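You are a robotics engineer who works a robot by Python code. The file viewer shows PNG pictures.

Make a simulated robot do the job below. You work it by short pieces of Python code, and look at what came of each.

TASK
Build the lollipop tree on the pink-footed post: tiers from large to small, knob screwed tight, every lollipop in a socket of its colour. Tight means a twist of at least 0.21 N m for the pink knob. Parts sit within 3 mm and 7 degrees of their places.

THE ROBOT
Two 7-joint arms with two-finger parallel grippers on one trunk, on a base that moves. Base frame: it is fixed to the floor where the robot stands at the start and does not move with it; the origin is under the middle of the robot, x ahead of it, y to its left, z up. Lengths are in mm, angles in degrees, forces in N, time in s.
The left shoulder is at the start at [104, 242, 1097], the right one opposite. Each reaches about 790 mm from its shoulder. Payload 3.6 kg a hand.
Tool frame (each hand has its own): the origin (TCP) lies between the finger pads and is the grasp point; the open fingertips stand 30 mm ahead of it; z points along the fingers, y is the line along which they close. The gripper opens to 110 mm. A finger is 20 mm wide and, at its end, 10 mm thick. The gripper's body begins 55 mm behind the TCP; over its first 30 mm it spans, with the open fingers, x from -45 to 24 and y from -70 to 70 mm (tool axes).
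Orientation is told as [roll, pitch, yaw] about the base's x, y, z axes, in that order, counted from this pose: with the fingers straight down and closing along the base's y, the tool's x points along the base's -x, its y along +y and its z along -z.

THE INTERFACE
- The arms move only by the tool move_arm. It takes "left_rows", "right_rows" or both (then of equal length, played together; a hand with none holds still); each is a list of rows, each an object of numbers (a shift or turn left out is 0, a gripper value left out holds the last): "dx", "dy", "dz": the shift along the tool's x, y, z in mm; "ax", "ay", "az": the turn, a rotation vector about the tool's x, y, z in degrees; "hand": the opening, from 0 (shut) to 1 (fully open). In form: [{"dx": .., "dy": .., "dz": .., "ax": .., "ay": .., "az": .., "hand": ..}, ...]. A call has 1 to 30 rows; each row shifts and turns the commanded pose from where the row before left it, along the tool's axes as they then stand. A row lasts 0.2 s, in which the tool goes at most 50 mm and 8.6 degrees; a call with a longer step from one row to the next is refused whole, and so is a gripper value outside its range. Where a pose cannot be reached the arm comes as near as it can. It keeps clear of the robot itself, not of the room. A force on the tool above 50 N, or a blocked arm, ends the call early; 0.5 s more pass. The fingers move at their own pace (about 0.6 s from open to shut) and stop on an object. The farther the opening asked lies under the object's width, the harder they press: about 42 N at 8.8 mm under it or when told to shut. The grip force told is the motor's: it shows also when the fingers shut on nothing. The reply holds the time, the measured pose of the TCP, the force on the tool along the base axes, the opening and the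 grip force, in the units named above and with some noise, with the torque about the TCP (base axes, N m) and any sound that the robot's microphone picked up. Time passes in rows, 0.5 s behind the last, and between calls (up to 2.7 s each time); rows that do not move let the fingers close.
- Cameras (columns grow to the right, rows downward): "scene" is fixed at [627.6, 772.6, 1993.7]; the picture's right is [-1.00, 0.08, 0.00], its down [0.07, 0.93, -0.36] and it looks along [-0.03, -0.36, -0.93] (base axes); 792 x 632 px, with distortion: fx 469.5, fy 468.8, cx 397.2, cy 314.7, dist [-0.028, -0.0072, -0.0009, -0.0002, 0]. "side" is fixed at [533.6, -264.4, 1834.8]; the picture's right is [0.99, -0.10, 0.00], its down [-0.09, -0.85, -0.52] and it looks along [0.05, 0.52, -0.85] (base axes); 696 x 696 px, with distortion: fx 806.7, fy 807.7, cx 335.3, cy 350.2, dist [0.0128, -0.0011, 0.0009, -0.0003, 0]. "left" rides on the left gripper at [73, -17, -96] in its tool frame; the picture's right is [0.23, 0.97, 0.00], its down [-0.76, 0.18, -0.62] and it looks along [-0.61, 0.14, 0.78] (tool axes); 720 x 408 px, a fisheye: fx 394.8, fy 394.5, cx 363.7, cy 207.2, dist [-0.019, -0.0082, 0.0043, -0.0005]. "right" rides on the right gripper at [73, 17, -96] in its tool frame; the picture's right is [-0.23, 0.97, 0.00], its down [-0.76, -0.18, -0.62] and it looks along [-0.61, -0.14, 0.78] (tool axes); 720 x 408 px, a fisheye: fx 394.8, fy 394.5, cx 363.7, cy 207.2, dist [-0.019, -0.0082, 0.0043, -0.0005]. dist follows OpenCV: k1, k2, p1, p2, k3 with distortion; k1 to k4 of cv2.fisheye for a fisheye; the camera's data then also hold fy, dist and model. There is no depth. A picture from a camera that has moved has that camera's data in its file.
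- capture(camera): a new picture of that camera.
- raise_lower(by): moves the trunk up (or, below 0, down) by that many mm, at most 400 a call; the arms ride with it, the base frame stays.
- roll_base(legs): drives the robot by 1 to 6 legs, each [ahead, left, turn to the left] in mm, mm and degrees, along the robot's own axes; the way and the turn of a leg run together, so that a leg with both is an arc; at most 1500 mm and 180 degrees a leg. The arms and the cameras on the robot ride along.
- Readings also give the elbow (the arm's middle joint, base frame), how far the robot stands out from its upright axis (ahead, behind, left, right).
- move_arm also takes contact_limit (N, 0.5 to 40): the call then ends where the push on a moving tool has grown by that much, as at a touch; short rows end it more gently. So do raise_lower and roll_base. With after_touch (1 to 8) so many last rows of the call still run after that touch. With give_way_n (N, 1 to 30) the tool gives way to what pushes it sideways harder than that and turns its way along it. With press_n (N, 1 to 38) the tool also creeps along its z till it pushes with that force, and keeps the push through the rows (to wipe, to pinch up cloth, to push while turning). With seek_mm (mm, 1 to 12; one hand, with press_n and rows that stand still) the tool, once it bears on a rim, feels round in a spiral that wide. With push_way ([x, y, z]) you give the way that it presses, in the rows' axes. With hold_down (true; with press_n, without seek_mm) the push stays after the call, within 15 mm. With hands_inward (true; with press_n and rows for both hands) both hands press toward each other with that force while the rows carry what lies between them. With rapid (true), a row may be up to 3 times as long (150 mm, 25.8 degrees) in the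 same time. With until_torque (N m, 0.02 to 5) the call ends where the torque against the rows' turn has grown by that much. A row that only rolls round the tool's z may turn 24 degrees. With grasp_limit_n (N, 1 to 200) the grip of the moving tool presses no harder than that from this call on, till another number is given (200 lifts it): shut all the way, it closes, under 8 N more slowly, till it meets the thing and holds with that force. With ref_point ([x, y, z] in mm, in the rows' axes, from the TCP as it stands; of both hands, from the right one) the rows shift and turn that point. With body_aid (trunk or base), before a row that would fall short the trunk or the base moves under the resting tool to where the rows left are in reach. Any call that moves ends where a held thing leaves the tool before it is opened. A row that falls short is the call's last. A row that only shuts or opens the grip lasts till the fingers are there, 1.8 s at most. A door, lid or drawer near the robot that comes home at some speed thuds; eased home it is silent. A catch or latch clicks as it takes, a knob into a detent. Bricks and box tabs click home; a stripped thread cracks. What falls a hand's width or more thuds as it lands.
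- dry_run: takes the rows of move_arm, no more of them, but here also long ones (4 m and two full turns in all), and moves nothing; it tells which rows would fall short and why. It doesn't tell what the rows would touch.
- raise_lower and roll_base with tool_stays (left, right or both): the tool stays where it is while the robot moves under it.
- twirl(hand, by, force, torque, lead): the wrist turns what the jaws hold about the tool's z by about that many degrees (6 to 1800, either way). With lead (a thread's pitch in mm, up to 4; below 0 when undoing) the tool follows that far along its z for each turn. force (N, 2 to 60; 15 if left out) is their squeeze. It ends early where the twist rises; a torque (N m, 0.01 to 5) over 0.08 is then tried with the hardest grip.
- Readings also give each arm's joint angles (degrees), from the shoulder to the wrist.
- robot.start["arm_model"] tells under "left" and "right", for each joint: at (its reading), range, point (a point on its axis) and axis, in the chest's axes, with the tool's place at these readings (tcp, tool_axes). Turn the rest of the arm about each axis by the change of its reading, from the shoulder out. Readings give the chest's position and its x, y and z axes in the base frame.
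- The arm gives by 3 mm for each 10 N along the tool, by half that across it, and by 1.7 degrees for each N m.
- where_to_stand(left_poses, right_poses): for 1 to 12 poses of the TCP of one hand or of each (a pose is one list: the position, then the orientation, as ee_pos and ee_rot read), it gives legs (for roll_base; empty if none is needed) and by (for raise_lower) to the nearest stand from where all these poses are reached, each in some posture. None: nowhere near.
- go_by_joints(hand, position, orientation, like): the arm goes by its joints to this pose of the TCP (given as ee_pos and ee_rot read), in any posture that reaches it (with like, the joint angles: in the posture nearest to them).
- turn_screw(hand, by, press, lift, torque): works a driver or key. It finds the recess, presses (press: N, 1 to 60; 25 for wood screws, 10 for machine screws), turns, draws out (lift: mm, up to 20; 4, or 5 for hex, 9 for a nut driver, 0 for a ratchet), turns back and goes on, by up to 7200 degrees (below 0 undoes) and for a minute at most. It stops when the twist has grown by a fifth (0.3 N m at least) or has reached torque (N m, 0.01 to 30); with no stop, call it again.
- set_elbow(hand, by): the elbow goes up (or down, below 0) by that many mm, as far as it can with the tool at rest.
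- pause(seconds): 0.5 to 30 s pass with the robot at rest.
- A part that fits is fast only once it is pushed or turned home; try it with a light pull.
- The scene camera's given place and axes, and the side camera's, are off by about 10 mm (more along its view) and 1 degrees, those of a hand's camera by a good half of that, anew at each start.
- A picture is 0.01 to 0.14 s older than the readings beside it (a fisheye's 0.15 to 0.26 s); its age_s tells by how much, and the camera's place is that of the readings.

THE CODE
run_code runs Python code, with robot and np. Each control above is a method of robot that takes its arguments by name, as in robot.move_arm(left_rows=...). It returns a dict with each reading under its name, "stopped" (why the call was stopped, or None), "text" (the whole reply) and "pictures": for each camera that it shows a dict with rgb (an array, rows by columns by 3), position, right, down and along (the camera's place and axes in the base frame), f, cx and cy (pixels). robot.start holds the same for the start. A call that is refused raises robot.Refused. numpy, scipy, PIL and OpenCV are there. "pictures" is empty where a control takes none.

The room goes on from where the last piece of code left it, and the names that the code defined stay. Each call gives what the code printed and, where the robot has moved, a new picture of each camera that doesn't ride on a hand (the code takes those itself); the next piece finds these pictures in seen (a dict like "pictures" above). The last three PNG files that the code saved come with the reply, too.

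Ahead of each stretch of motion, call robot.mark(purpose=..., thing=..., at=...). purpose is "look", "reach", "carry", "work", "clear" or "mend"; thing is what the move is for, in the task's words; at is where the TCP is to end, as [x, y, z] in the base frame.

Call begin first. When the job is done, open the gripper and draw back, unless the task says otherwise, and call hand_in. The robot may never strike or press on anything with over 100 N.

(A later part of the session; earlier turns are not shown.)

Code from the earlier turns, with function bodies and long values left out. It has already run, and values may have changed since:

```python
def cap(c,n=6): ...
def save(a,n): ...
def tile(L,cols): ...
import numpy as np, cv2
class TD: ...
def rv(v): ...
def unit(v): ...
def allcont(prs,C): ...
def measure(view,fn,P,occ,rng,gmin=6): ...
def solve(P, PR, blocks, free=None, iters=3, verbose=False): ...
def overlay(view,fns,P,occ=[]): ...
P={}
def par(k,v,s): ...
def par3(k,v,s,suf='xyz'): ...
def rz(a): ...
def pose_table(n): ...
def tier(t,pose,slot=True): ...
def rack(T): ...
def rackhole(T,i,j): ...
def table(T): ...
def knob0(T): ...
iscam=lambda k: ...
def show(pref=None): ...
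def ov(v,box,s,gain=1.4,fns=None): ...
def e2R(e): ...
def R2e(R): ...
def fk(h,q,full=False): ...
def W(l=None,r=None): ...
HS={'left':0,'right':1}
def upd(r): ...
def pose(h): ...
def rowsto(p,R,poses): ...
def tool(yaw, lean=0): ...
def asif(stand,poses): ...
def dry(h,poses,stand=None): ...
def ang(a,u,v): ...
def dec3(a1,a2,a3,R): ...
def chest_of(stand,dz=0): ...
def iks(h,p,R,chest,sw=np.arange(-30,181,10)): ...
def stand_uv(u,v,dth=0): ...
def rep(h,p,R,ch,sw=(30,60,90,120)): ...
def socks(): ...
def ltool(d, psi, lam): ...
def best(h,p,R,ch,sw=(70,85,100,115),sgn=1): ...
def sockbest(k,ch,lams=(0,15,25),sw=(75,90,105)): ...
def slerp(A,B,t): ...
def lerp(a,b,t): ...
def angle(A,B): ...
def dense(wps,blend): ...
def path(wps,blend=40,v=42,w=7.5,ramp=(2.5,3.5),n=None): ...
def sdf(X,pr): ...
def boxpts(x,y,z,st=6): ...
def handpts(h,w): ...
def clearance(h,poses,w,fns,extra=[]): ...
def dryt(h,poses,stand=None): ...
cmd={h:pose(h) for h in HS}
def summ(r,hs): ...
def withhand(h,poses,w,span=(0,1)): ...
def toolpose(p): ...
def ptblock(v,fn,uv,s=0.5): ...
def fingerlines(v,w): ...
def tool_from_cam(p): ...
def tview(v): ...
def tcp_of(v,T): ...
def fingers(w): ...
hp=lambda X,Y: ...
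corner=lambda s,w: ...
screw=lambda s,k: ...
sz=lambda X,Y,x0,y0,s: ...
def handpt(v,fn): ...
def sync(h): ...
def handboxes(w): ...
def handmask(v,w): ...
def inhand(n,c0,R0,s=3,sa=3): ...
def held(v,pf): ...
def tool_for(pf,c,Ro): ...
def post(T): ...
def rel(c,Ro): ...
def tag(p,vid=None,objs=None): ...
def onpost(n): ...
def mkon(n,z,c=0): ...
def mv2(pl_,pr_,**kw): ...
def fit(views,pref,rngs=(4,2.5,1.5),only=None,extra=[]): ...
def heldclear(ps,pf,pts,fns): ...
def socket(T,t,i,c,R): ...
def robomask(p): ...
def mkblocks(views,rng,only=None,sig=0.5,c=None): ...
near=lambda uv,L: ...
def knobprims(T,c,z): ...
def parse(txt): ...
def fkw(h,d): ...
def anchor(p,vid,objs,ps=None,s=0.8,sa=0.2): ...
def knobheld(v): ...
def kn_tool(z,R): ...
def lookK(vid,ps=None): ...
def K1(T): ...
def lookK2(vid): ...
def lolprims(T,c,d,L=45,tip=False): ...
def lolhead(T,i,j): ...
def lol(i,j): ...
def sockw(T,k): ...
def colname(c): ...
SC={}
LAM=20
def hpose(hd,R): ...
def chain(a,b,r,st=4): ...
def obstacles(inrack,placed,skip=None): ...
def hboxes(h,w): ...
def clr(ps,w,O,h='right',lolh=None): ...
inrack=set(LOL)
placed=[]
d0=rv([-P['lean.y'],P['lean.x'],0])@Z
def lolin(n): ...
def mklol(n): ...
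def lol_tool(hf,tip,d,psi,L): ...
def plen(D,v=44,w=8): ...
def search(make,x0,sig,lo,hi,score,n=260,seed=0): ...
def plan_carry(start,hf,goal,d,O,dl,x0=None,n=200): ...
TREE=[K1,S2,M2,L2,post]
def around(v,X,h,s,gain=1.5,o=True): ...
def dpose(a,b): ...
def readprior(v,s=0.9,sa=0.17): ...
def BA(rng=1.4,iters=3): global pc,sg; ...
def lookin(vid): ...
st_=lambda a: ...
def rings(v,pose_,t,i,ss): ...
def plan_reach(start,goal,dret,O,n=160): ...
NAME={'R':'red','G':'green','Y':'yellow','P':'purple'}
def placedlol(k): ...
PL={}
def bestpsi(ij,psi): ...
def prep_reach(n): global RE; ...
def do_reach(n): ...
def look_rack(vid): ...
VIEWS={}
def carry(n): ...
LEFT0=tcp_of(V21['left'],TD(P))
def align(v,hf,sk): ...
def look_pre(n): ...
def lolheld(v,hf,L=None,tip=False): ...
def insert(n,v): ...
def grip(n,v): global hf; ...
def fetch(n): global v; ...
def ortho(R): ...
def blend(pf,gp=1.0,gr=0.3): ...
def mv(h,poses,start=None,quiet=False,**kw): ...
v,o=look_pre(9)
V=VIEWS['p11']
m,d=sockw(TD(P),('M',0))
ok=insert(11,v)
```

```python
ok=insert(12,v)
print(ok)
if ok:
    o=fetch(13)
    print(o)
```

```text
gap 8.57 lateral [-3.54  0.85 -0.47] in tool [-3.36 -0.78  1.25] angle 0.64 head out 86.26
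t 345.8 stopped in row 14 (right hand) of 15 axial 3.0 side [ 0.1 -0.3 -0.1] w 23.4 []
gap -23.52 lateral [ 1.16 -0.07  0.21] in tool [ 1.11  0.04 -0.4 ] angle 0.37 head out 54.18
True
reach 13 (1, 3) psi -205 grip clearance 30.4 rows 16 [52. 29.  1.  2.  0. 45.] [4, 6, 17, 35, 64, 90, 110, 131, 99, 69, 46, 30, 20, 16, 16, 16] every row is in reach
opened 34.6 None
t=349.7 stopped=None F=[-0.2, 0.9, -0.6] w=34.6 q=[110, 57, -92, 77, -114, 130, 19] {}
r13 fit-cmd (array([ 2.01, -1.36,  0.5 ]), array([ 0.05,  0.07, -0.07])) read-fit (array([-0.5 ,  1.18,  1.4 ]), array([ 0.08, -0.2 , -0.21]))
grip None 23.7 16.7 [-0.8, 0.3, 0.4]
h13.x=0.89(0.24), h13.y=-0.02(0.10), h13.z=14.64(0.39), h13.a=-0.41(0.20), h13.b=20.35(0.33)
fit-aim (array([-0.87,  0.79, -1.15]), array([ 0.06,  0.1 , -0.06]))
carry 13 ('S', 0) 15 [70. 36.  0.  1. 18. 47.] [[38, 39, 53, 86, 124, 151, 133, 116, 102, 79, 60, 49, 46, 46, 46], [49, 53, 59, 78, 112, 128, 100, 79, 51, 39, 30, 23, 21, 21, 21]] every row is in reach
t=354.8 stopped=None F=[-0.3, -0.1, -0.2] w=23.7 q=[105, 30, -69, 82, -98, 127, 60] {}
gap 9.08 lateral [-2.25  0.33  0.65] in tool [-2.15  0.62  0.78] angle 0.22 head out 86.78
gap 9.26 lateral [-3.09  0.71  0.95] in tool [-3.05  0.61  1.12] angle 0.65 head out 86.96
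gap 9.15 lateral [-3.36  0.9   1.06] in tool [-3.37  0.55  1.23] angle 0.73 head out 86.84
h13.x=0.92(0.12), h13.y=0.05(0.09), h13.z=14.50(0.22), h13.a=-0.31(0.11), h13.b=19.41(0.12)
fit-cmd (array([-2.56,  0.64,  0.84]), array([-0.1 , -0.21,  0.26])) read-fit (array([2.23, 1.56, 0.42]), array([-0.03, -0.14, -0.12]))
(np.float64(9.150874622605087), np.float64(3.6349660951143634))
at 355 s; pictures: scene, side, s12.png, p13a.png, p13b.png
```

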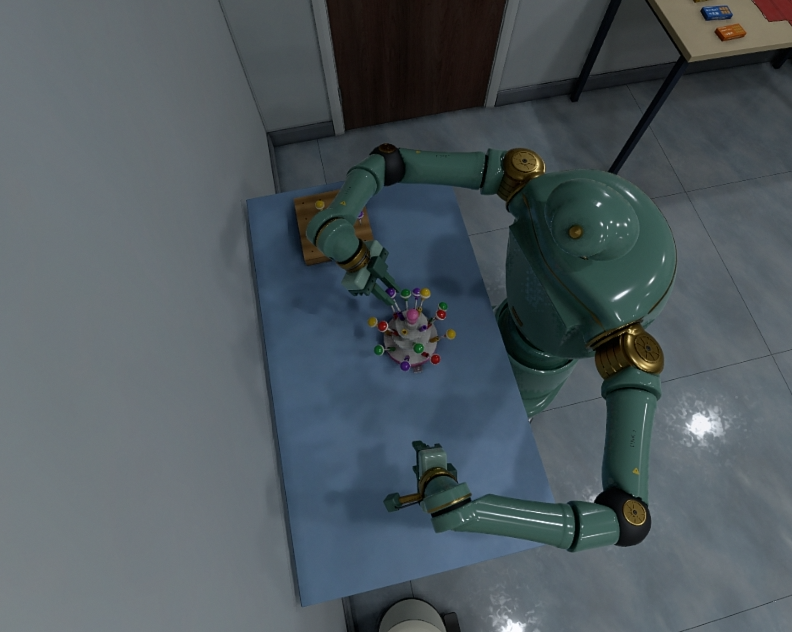

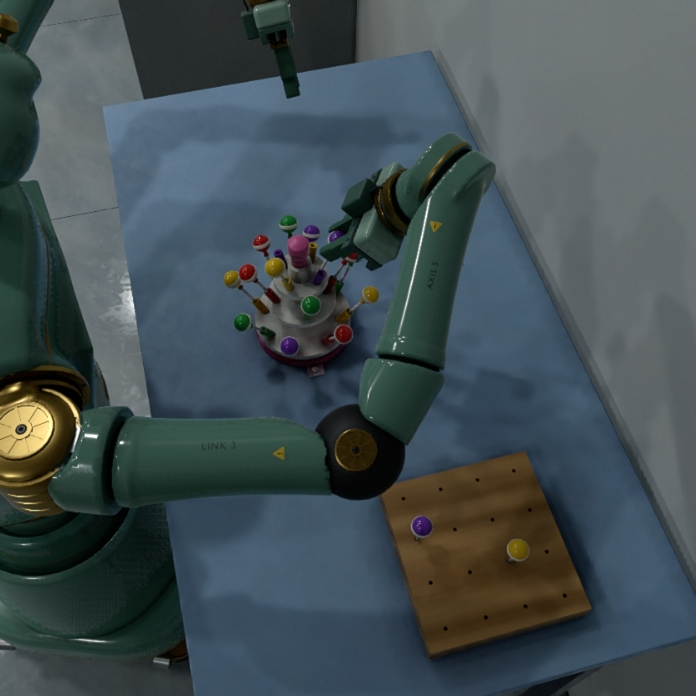

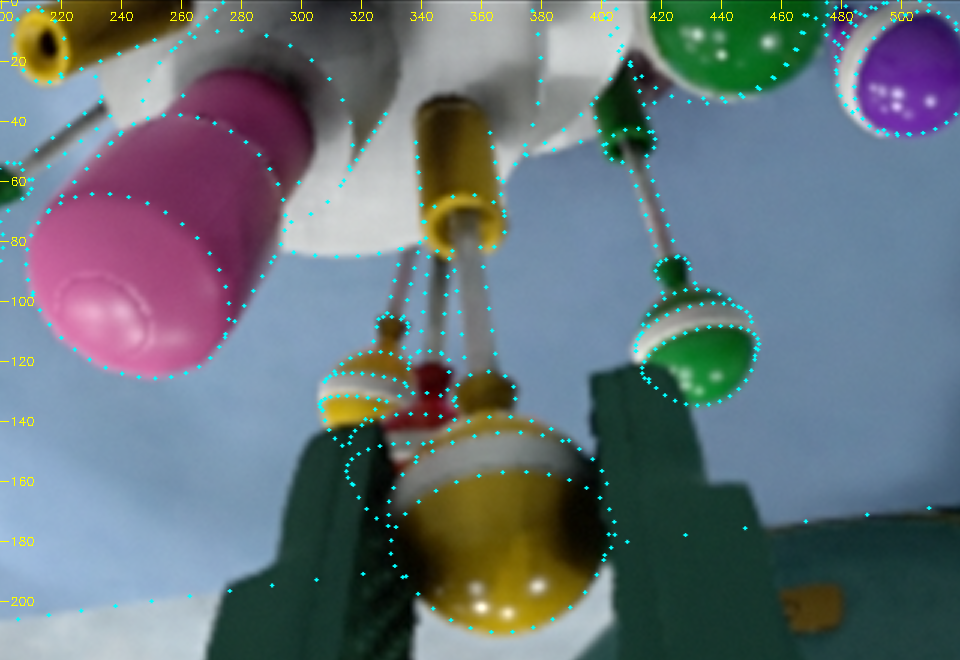

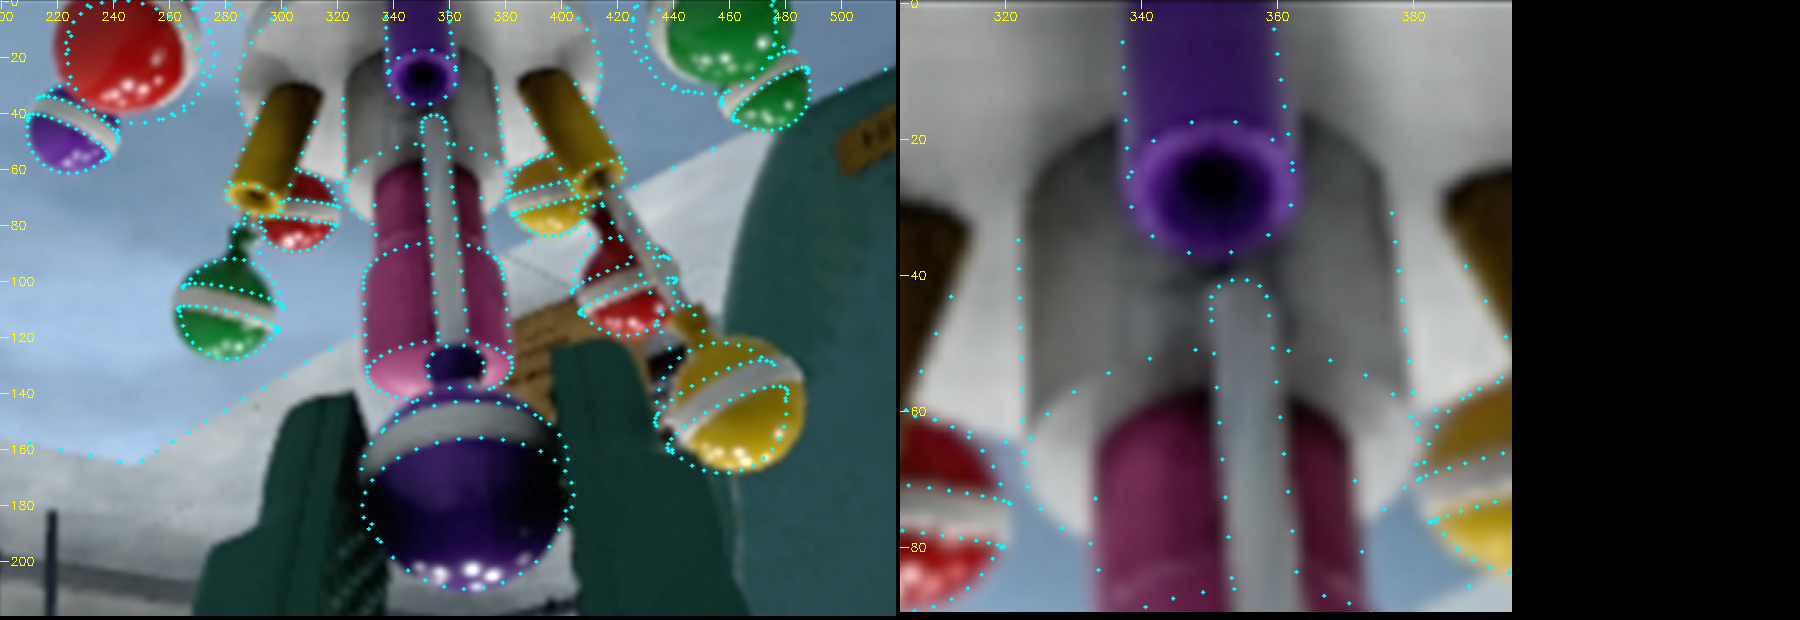

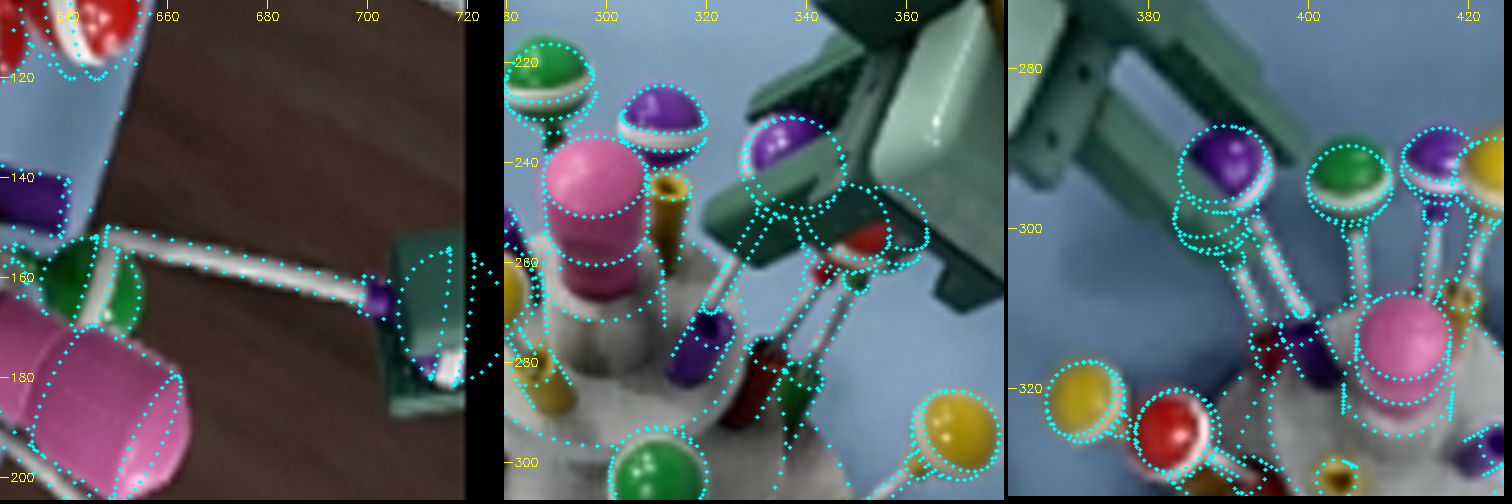

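```python
ok=insert(13,v)
print(ok)
if ok:
    o=fetch(14)
    print(o)
```

```text
gap 9.15 lateral [-3.36  0.9   1.06] in tool [-3.37  0.55  1.23] angle 0.73 head out 86.84
t 358.1 stopped in row 14 (right hand) of 15 axial 0.4 side [-0.1 -0.5 -0.1] w 23.7 []
gap -22.87 lateral [ 0.51  0.55 -0.03] in tool [ 0.22 -0.71 -0.07] angle 0.22 head out 54.83
True
reach 14 (0, 2) psi -220 grip clearance 57.9 rows 16 [54. 30.  1. 15.  4. 31.] [4, 5, 20, 41, 70, 104, 140, 129, 95, 66, 44, 30, 20, 16, 16, 16] every row is in reach
opened 34.4 None
t=362.4 stopped=None F=[0.2, 0.8, -0.4] w=34.4 q=[106, 73, -86, 90, -113, 127, 33] {}
r14 fit-cmd (array([ 1.81, -1.46, -0.86]), array([0.02, 0.01, 0.08])) read-fit (array([ 0.3 ,  0.3 , -0.35]), array([ 0.02, -0.11, -0.18]))
grip None 23.5 16.1 [0.2, 0.6, -0.2]
h14.x=1.16(0.26), h14.y=0.03(0.09), h14.z=15.09(0.40), h14.a=-0.19(0.19), h14.b=20.36(0.43)
fit-aim (array([-0.12, -0.12,  0.48]), array([-0.01, -0.04,  0.14]))
carry 14 ('S', 2) 20 [119.  71.   1.  35.  29.  36.] [[63, 79, 97, 123, 159, 195, 172, 141, 108, 81, 65, 63, 64, 69, 70, 61, 52, 49, 49, 49], [87, 89, 98, 107, 131, 164, 180, 137, 112, 82, 52, 25, 22, 21, 26, 25, 22, 20, 20, 20]] every row is in reach
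t=368.3 stopped=None F=[-0.1, 0.3, -0.2] w=23.5 q=[115, 10, -71, 99, -124, 134, 101] {}
gap 11.64 lateral [-1.98  2.48 -1.  ] in tool [-3.06 -0.62  1.15] angle 0.27 head out 89.33
gap 11.67 lateral [-2.06  2.72 -1.06] in tool [-3.27 -0.74  1.23] angle 0.5 head out 89.37
gap 11.81 lateral [-2.09  2.53 -1.03] in tool [-3.17 -0.58  1.19] angle 0.42 head out 89.5
h14.x=1.26(0.12), h14.y=0.01(0.08), h14.z=15.01(0.21), h14.a=-0.20(0.11), h14.b=20.16(0.12)
fit-cmd (array([-2.56,  2.56,  1.73]), array([0.24, 0.07, 0.  ])) read-fit (array([2.22, 0.62, 0.82]), array([ 0.13, -0.1 , -0.12]))
(np.float64(11.805819017217363), np.float64(3.4357280030785544))
at 368 s; pictures: scene, side, s13.png, p14a.png, p14b.png
```

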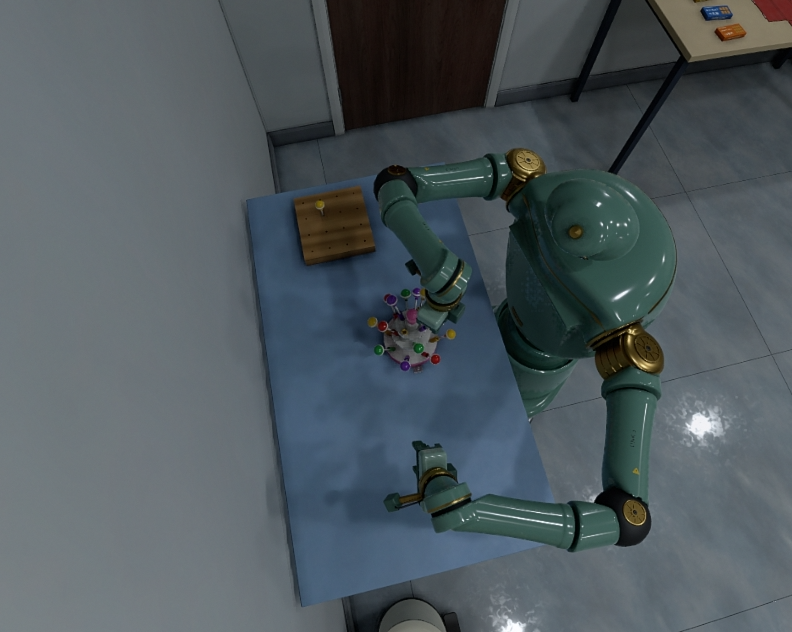

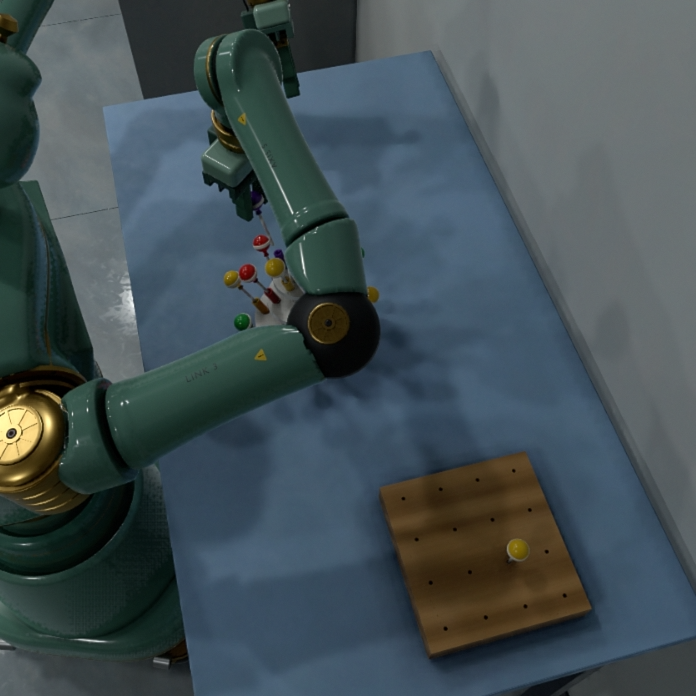

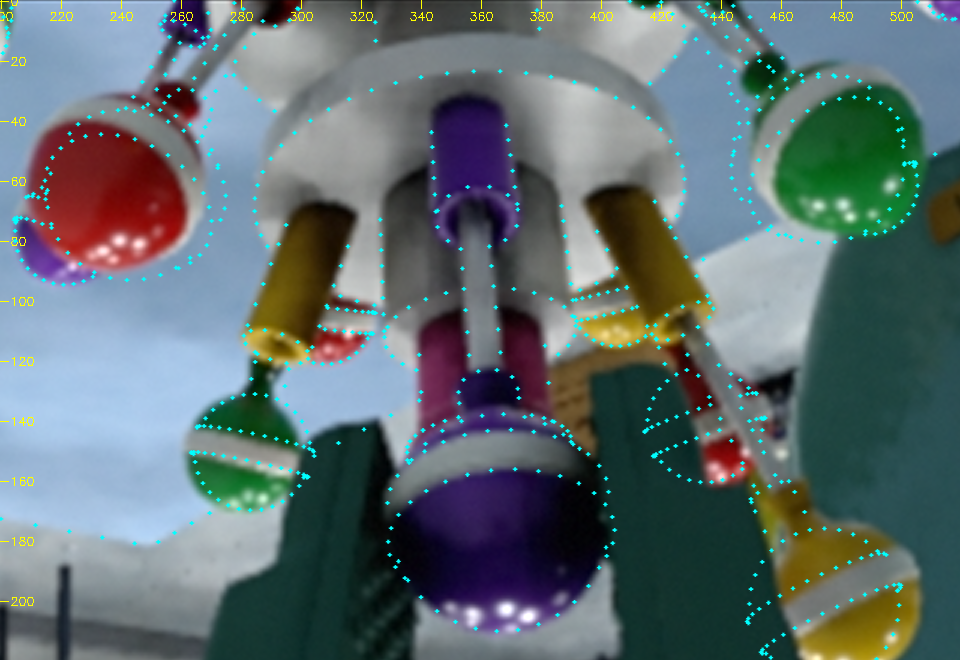

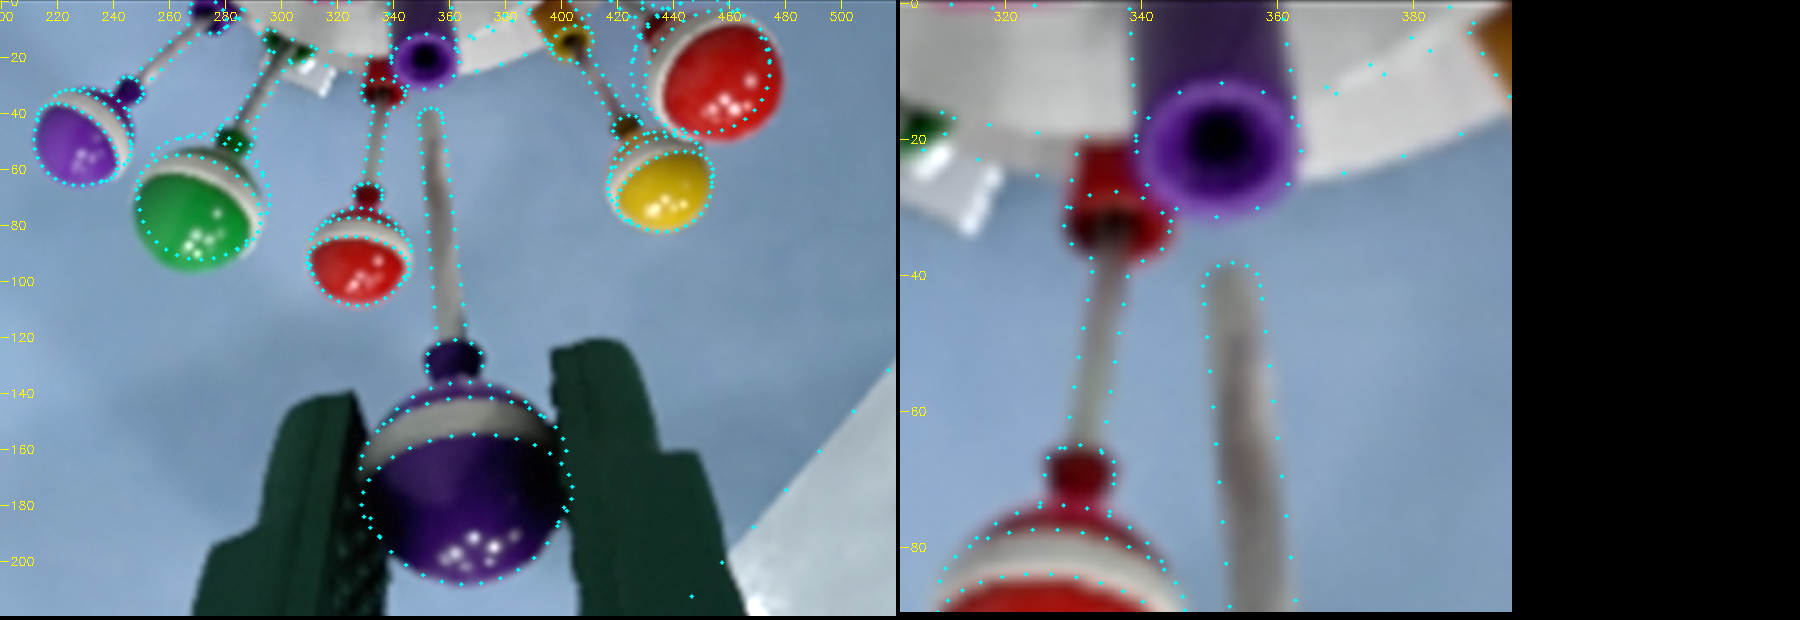

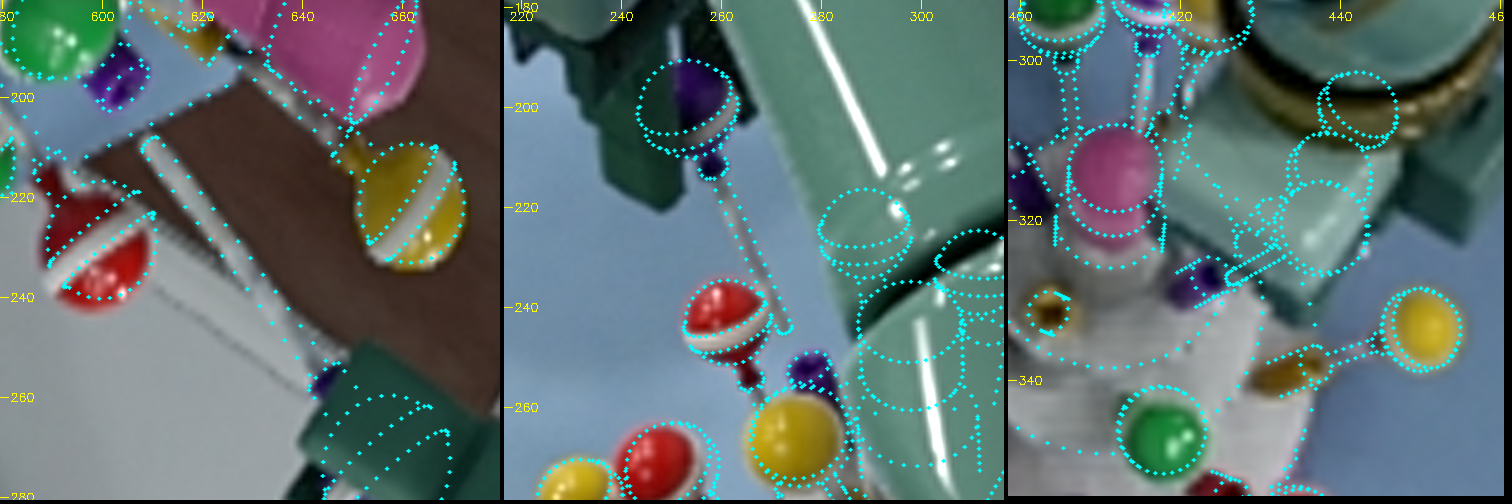

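```python
ok=insert(14,v)
print(ok)
if ok:
    o=fetch(15)
    print(o)
```

```text
gap 11.81 lateral [-2.09  2.53 -1.03] in tool [-3.17 -0.58  1.19] angle 0.42 head out 89.5
t 371.6 stopped in row 14 (right hand) of 15 axial 1.9 side [-0. -0.  0.] w 23.5 []
gap -23.42 lateral [ 0.6  -0.69  0.29] in tool [ 0.89  0.14 -0.32] angle 0.25 head out 54.28
True
reach 15 (2, 1) psi -255 grip clearance 99.0 rows 20 [ 67.  41.   0.  18. -15.  17.] [4, 6, 22, 24, 25, 29, 57, 94, 134, 166, 179, 141, 105, 72, 48, 31, 20, 16, 16, 16] every row is in reach
opened 34.6 None
t=376.3 stopped=None F=[-0.6, -0.6, -1.4] w=34.6 q=[103, 63, -79, 60, -116, 123, 50] {}
r15 fit-cmd (array([ 0.03, -1.43, -0.47]), array([ 0.2 , -0.11,  0.1 ])) read-fit (array([ 0.93, -0.03,  2.3 ]), array([-0.01, -0.15, -0.1 ]))
grip None 23.5 16.8 [0.1, 0.8, 0.3]
h15.x=0.15(0.28), h15.y=0.02(0.11), h15.z=16.43(0.47), h15.a=-0.49(0.22), h15.b=20.56(0.37)
fit-aim (array([ 0.53, -0.16,  0.03]), array([-0.21, -0.18,  0.1 ]))
carry 15 ('S', 1) 20 [82. 47.  1. 50.  6.  7.] [[99, 99, 99, 99, 99, 99, 99, 193, 156, 119, 85, 58, 45, 46, 60, 56, 45, 40, 40, 40], [99, 99, 99, 99, 99, 99, 99, 202, 144, 117, 95, 66, 33, 20, 29, 26, 22, 21, 21, 21]] every row is in reach
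t=382.3 stopped=None F=[-0.6, 0.3, 0.3] w=23.5 q=[112, 10, -70, 73, -125, 138, 113] {}
gap 10.8 lateral [-0.59  0.45 -0.  ] in tool [-0.55  0.46  0.2 ] angle 0.24 head out 88.5
gap 11.18 lateral [-0.63  1.42 -0.25] in tool [-1.46  0.22  0.55] angle 1.12 head out 88.87
gap 10.52 lateral [-0.66  1.99 -0.39] in tool [-1.99  0.08  0.75] angle 0.99 head out 88.21
h15.x=0.01(0.14), h15.y=-0.12(0.08), h15.z=16.37(0.23), h15.a=-0.42(0.09), h15.b=19.76(0.12)
fit-cmd (array([-0.31,  0.84,  1.29]), array([ 0.16, -0.04, -0.13])) read-fit (array([ 1.08,  0.02, -0.21]), array([-0.07,  0.08, -0.12]))
(np.float64(10.523036074714048), np.float64(2.130237928132112))
at 382 s; pictures: scene, side, s14.png, p15a.png, p15b.png
```

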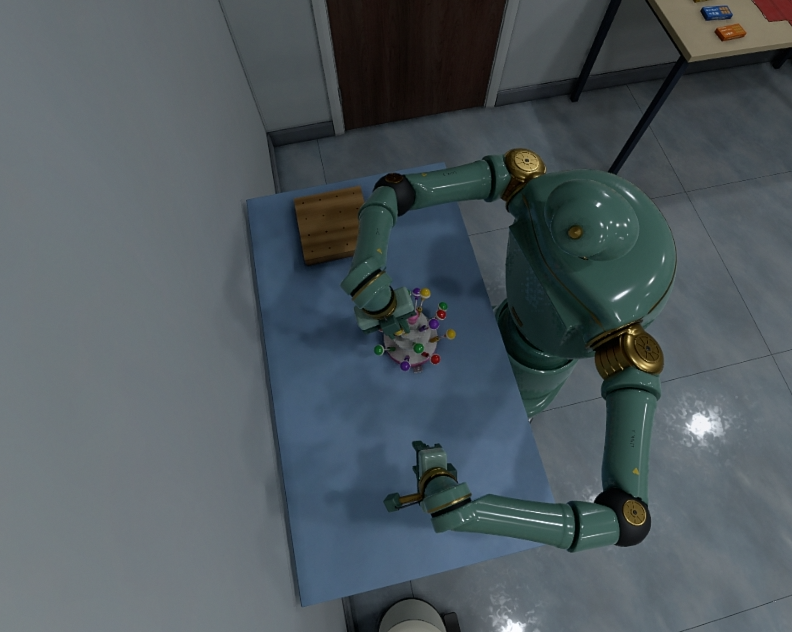

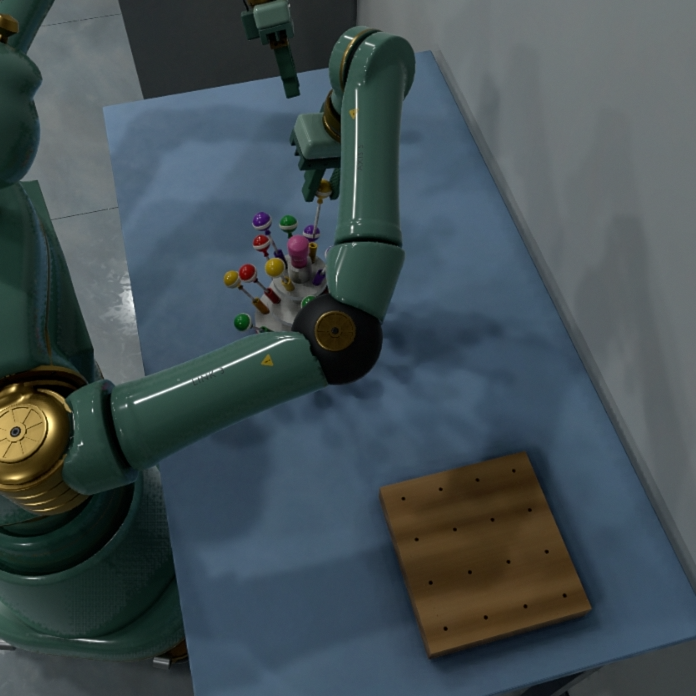

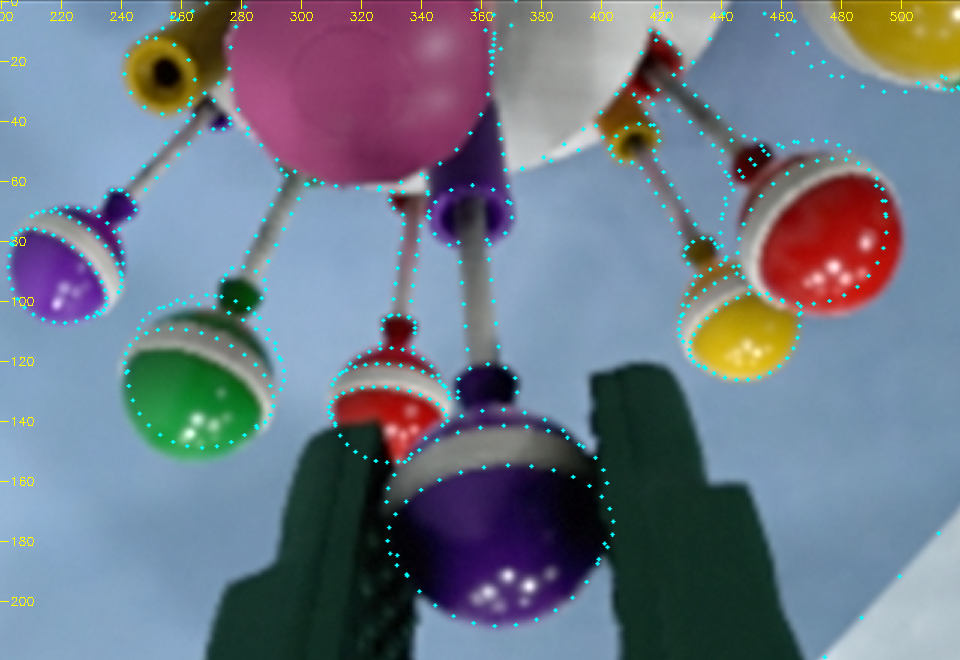

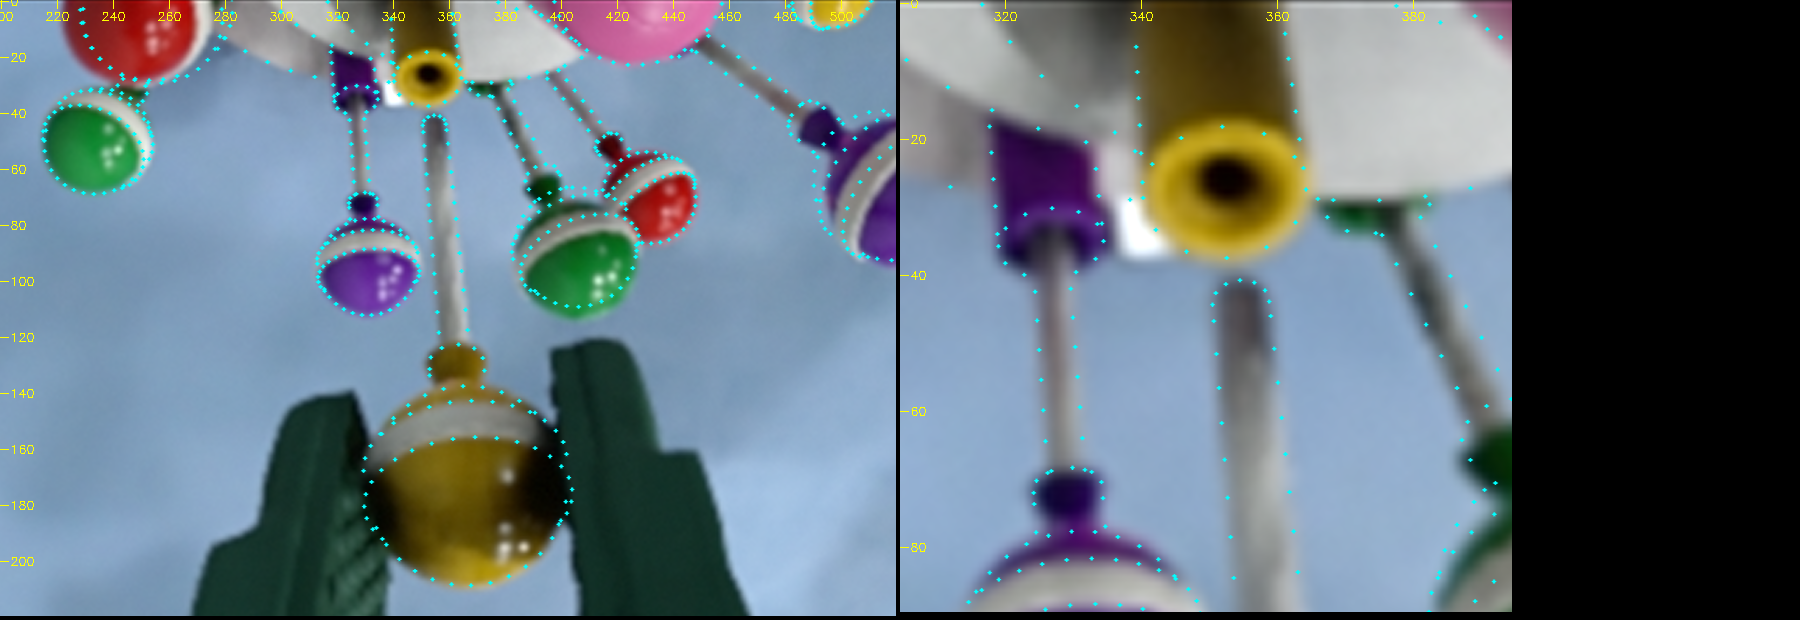

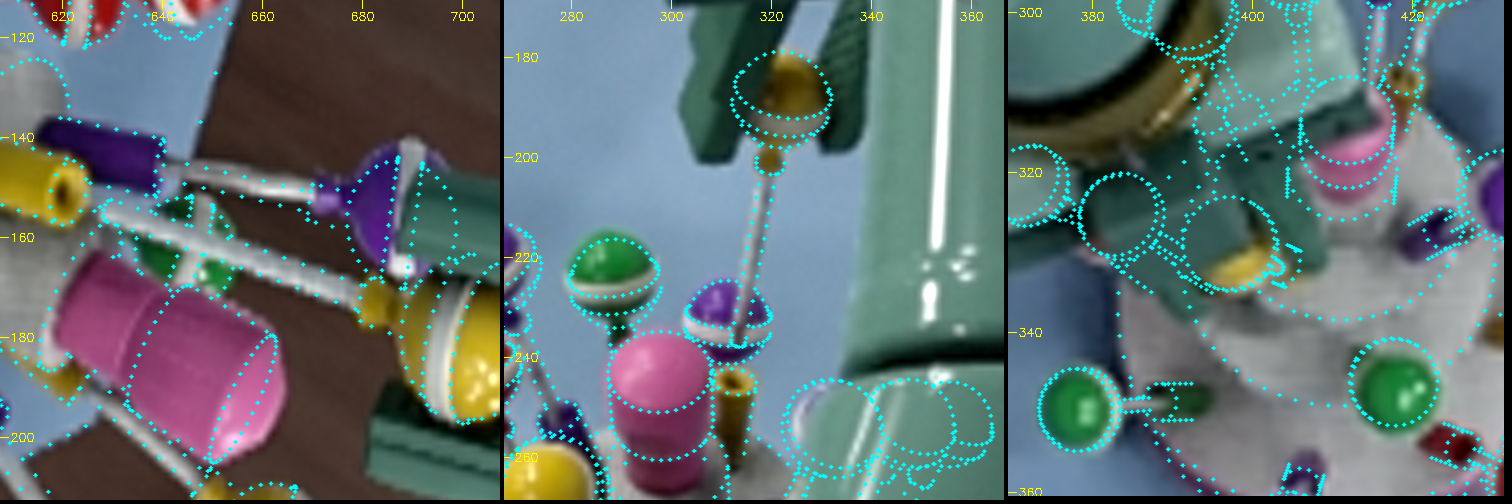

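```python
ok=insert(15,v)
print(ok)
print(cmd['right'])
```

```text
gap 10.52 lateral [-0.66  1.99 -0.39] in tool [-1.99  0.08  0.75] angle 0.99 head out 88.21
t 385.4 stopped in row 13 (right hand) of 14 axial 1.9 side [ 0.2  0.9 -0.3] w 23.5 []
gap -23.14 lateral [ 0.63 -0.36 -0.03] in tool [ 0.48 -0.52 -0.16] angle 0.25 head out 54.56
True
(array([ 597.23219114,  434.52310919, 1043.5288498 ]), array([[ 0.20182191, -0.94406527, -0.26078476],
       [-0.96931574, -0.23068096,  0.08493106],
       [-0.14033854,  0.23564182, -0.9616538 ]]))
at 385 s; pictures: scene, side, s15.png
```

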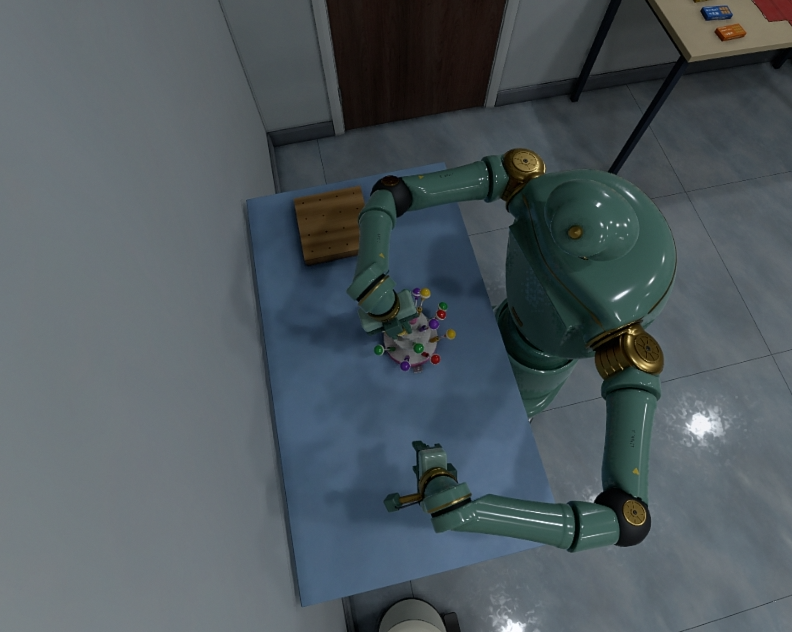

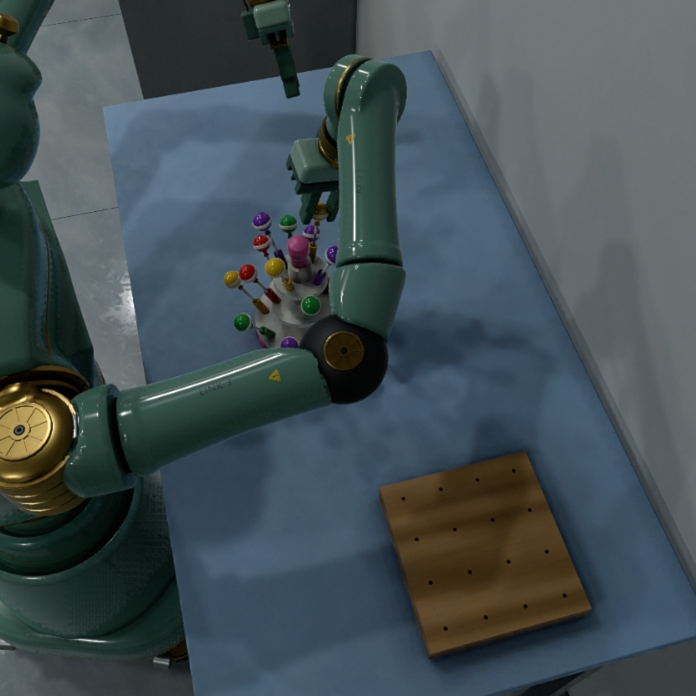

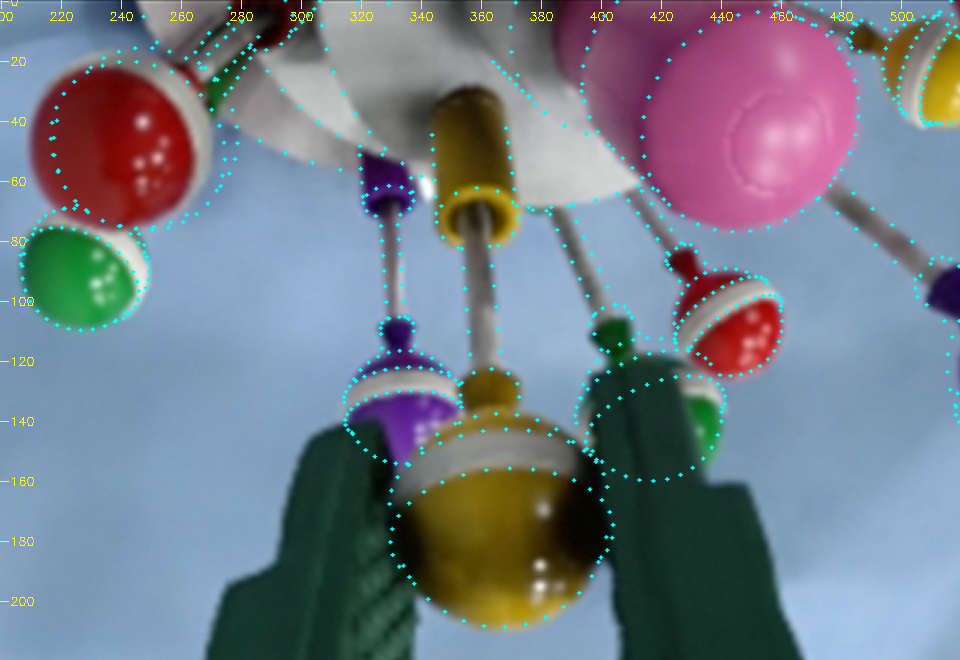

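```python
st=cmd['right']; dprev=sockw(TD(P),('S',1))[1]; u=unit(dprev-st[1][:,2])
Rf=ltool(d0,-250,LAM); end=(np.array([625.,190,1090]),Rf)
ps=path([st,(st[0]+u*80,st[1]),end],blend=40,v=38,ramp=(3.5,3.5))
O=obstacles(inrack,placed); c=clr(ps,35,O)[:,0]; txt=dryt('right',ps)
print(len(ps),c.round(),txt, np.round([p[0] for p in ps]))
if txt.startswith('every') and c.min()>3:
    robot.mark(purpose='clear',thing='yellow lollipop',at=end[0].tolist())
    r=mv('right',[(st[0],st[1],35/110)])
    r=mv('right',ps)
```

```text
12 [  4.   5.  25.  51.  47.  44.  52.  74. 102. 124. 138. 143.] every row is in reach [[ 598.  435. 1049.]
 [ 602.  436. 1064.]
 [ 608.  438. 1090.]
 [ 616.  419. 1116.]
 [ 618.  382. 1114.]
 [ 619.  345. 1109.]
 [ 620.  309. 1105.]
 [ 622.  272. 1100.]
 [ 623.  237. 1096.]
 [ 624.  211. 1093.]
 [ 625.  195. 1091.]
 [ 625.  190. 1090.]]
t=385.9 stopped=None F=[0.6, 0.7, -0.7] w=34.4 q=[108, 12, -70, 78, -126, 136, 116] {}
t=388.7 stopped=None F=[0.3, 0.6, 0.0] w=34.4 q=[104, 58, -57, 106, -114, 134, 96] {}
at 389 s; pictures: scene, side
```

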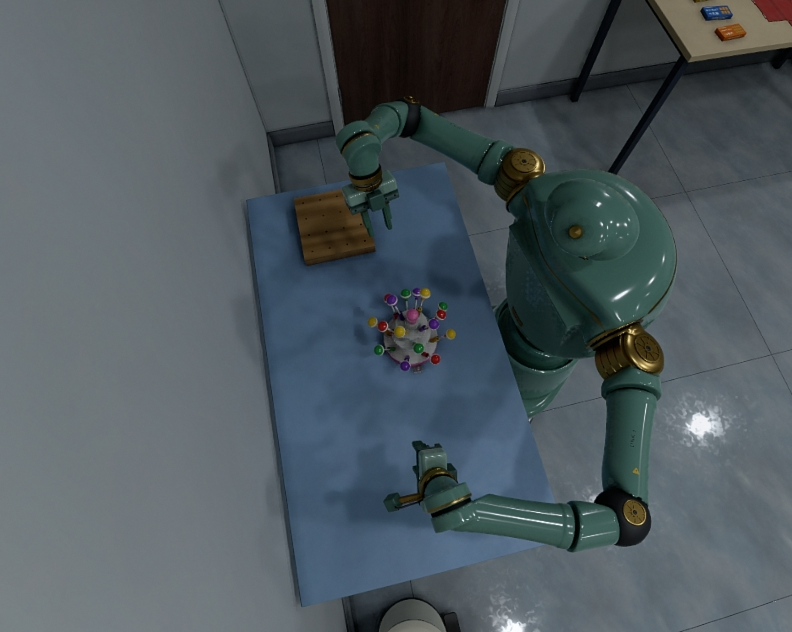

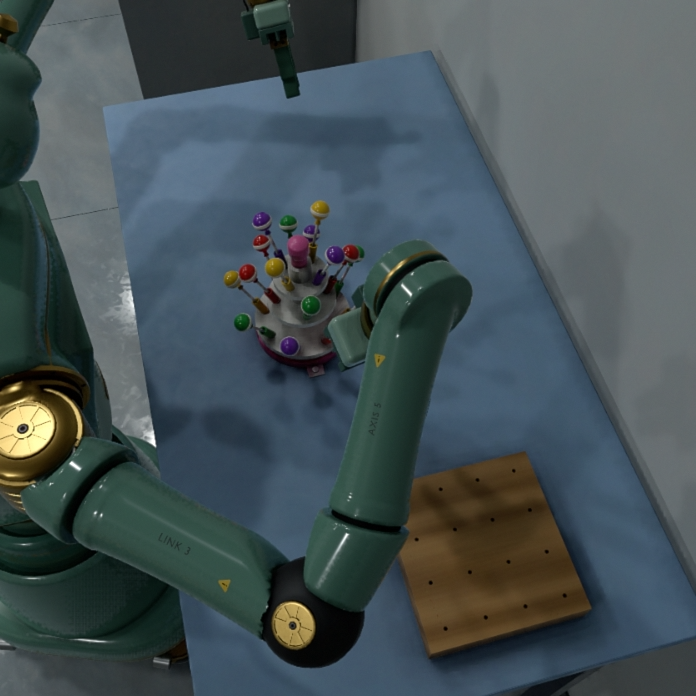

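```python
VF={c:cap(c,4 if c in HS else 2) for c in ('left','right','side','scene')}
st_=TREE+list(PL.values())
vr=anchor(VF['right'],'fr',st_+[table,rack],s=1.5,sa=0.3)
vl=anchor(VF['left'],'fl',st_+[table,rack],ps=LEFT0,s=0.5,sa=0.08)
for c in ('side','scene'): tag(VF[c],None,st_)
fit([vr],('fr.',),rngs=(6,4,2.5,1.5),only=TREE+[table,rack],extra=[readprior(vr,1.5,0.2)]); fit([vl],('fl.',),rngs=(2.5,1.5),only=TREE+[table,rack])
fit(list(VF.values()),('q',),rngs=(5,4,3,2,1.5),only=list(PL.values()))
T=TD(P)
for k in placed:
    n_=f'q{k[0]}{k[1]}'; m,d=sockw(T,k); dd=rv(T.v(n_,'abc'))@d
    print(k,NAME[SC[k]],'out',round(P[n_+'.s'],1),'lean',round(np.degrees(np.arccos(dd@d)),1))
C_=np.array([561.7,394.9,940])
save(tile([around(vr,C_,130,3.4),around(vl,C_,130,3.4)],2),'final_a.png')
from PIL import Image
def crop(x,box,s,g=1.5):
    im=np.clip(np.asarray(x['rgb'],float)*g,0,255).astype(np.uint8); return np.array(Image.fromarray(im).crop(box).resize((int((box[2]-box[0])*s),int((box[3]-box[1])*s)),Image.BICUBIC))
save(crop(vr,(0,0,720,408),2.4),'final_b.png')
save(np.ascontiguousarray(np.rot90(crop(vl,(420,0,720,300),3.2),1)),'final_c.png')
```

```text
('L', 4) red out 54.5 lean 2.1
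('L', 3) purple out 54.8 lean 2.0
('L', 2) green out 54.7 lean 3.1
('L', 1) yellow out 54.8 lean 3.0
('L', 0) red out 54.7 lean 2.8
('L', 7) purple out 54.4 lean 2.8
('L', 6) green out 54.3 lean 2.2
('L', 5) yellow out 54.4 lean 2.2
('M', 1) red out 54.5 lean 3.0
('M', 2) green out 54.7 lean 3.1
('M', 3) red out 54.6 lean 2.9
('M', 0) green out 55.0 lean 2.6
('S', 3) yellow out 54.9 lean 2.3
('S', 0) purple out 54.7 lean 3.1
('S', 2) purple out 54.7 lean 2.8
('S', 1) yellow out 54.6 lean 3.2
at 389 s; pictures: final_a.png, final_b.png, final_c.png
```

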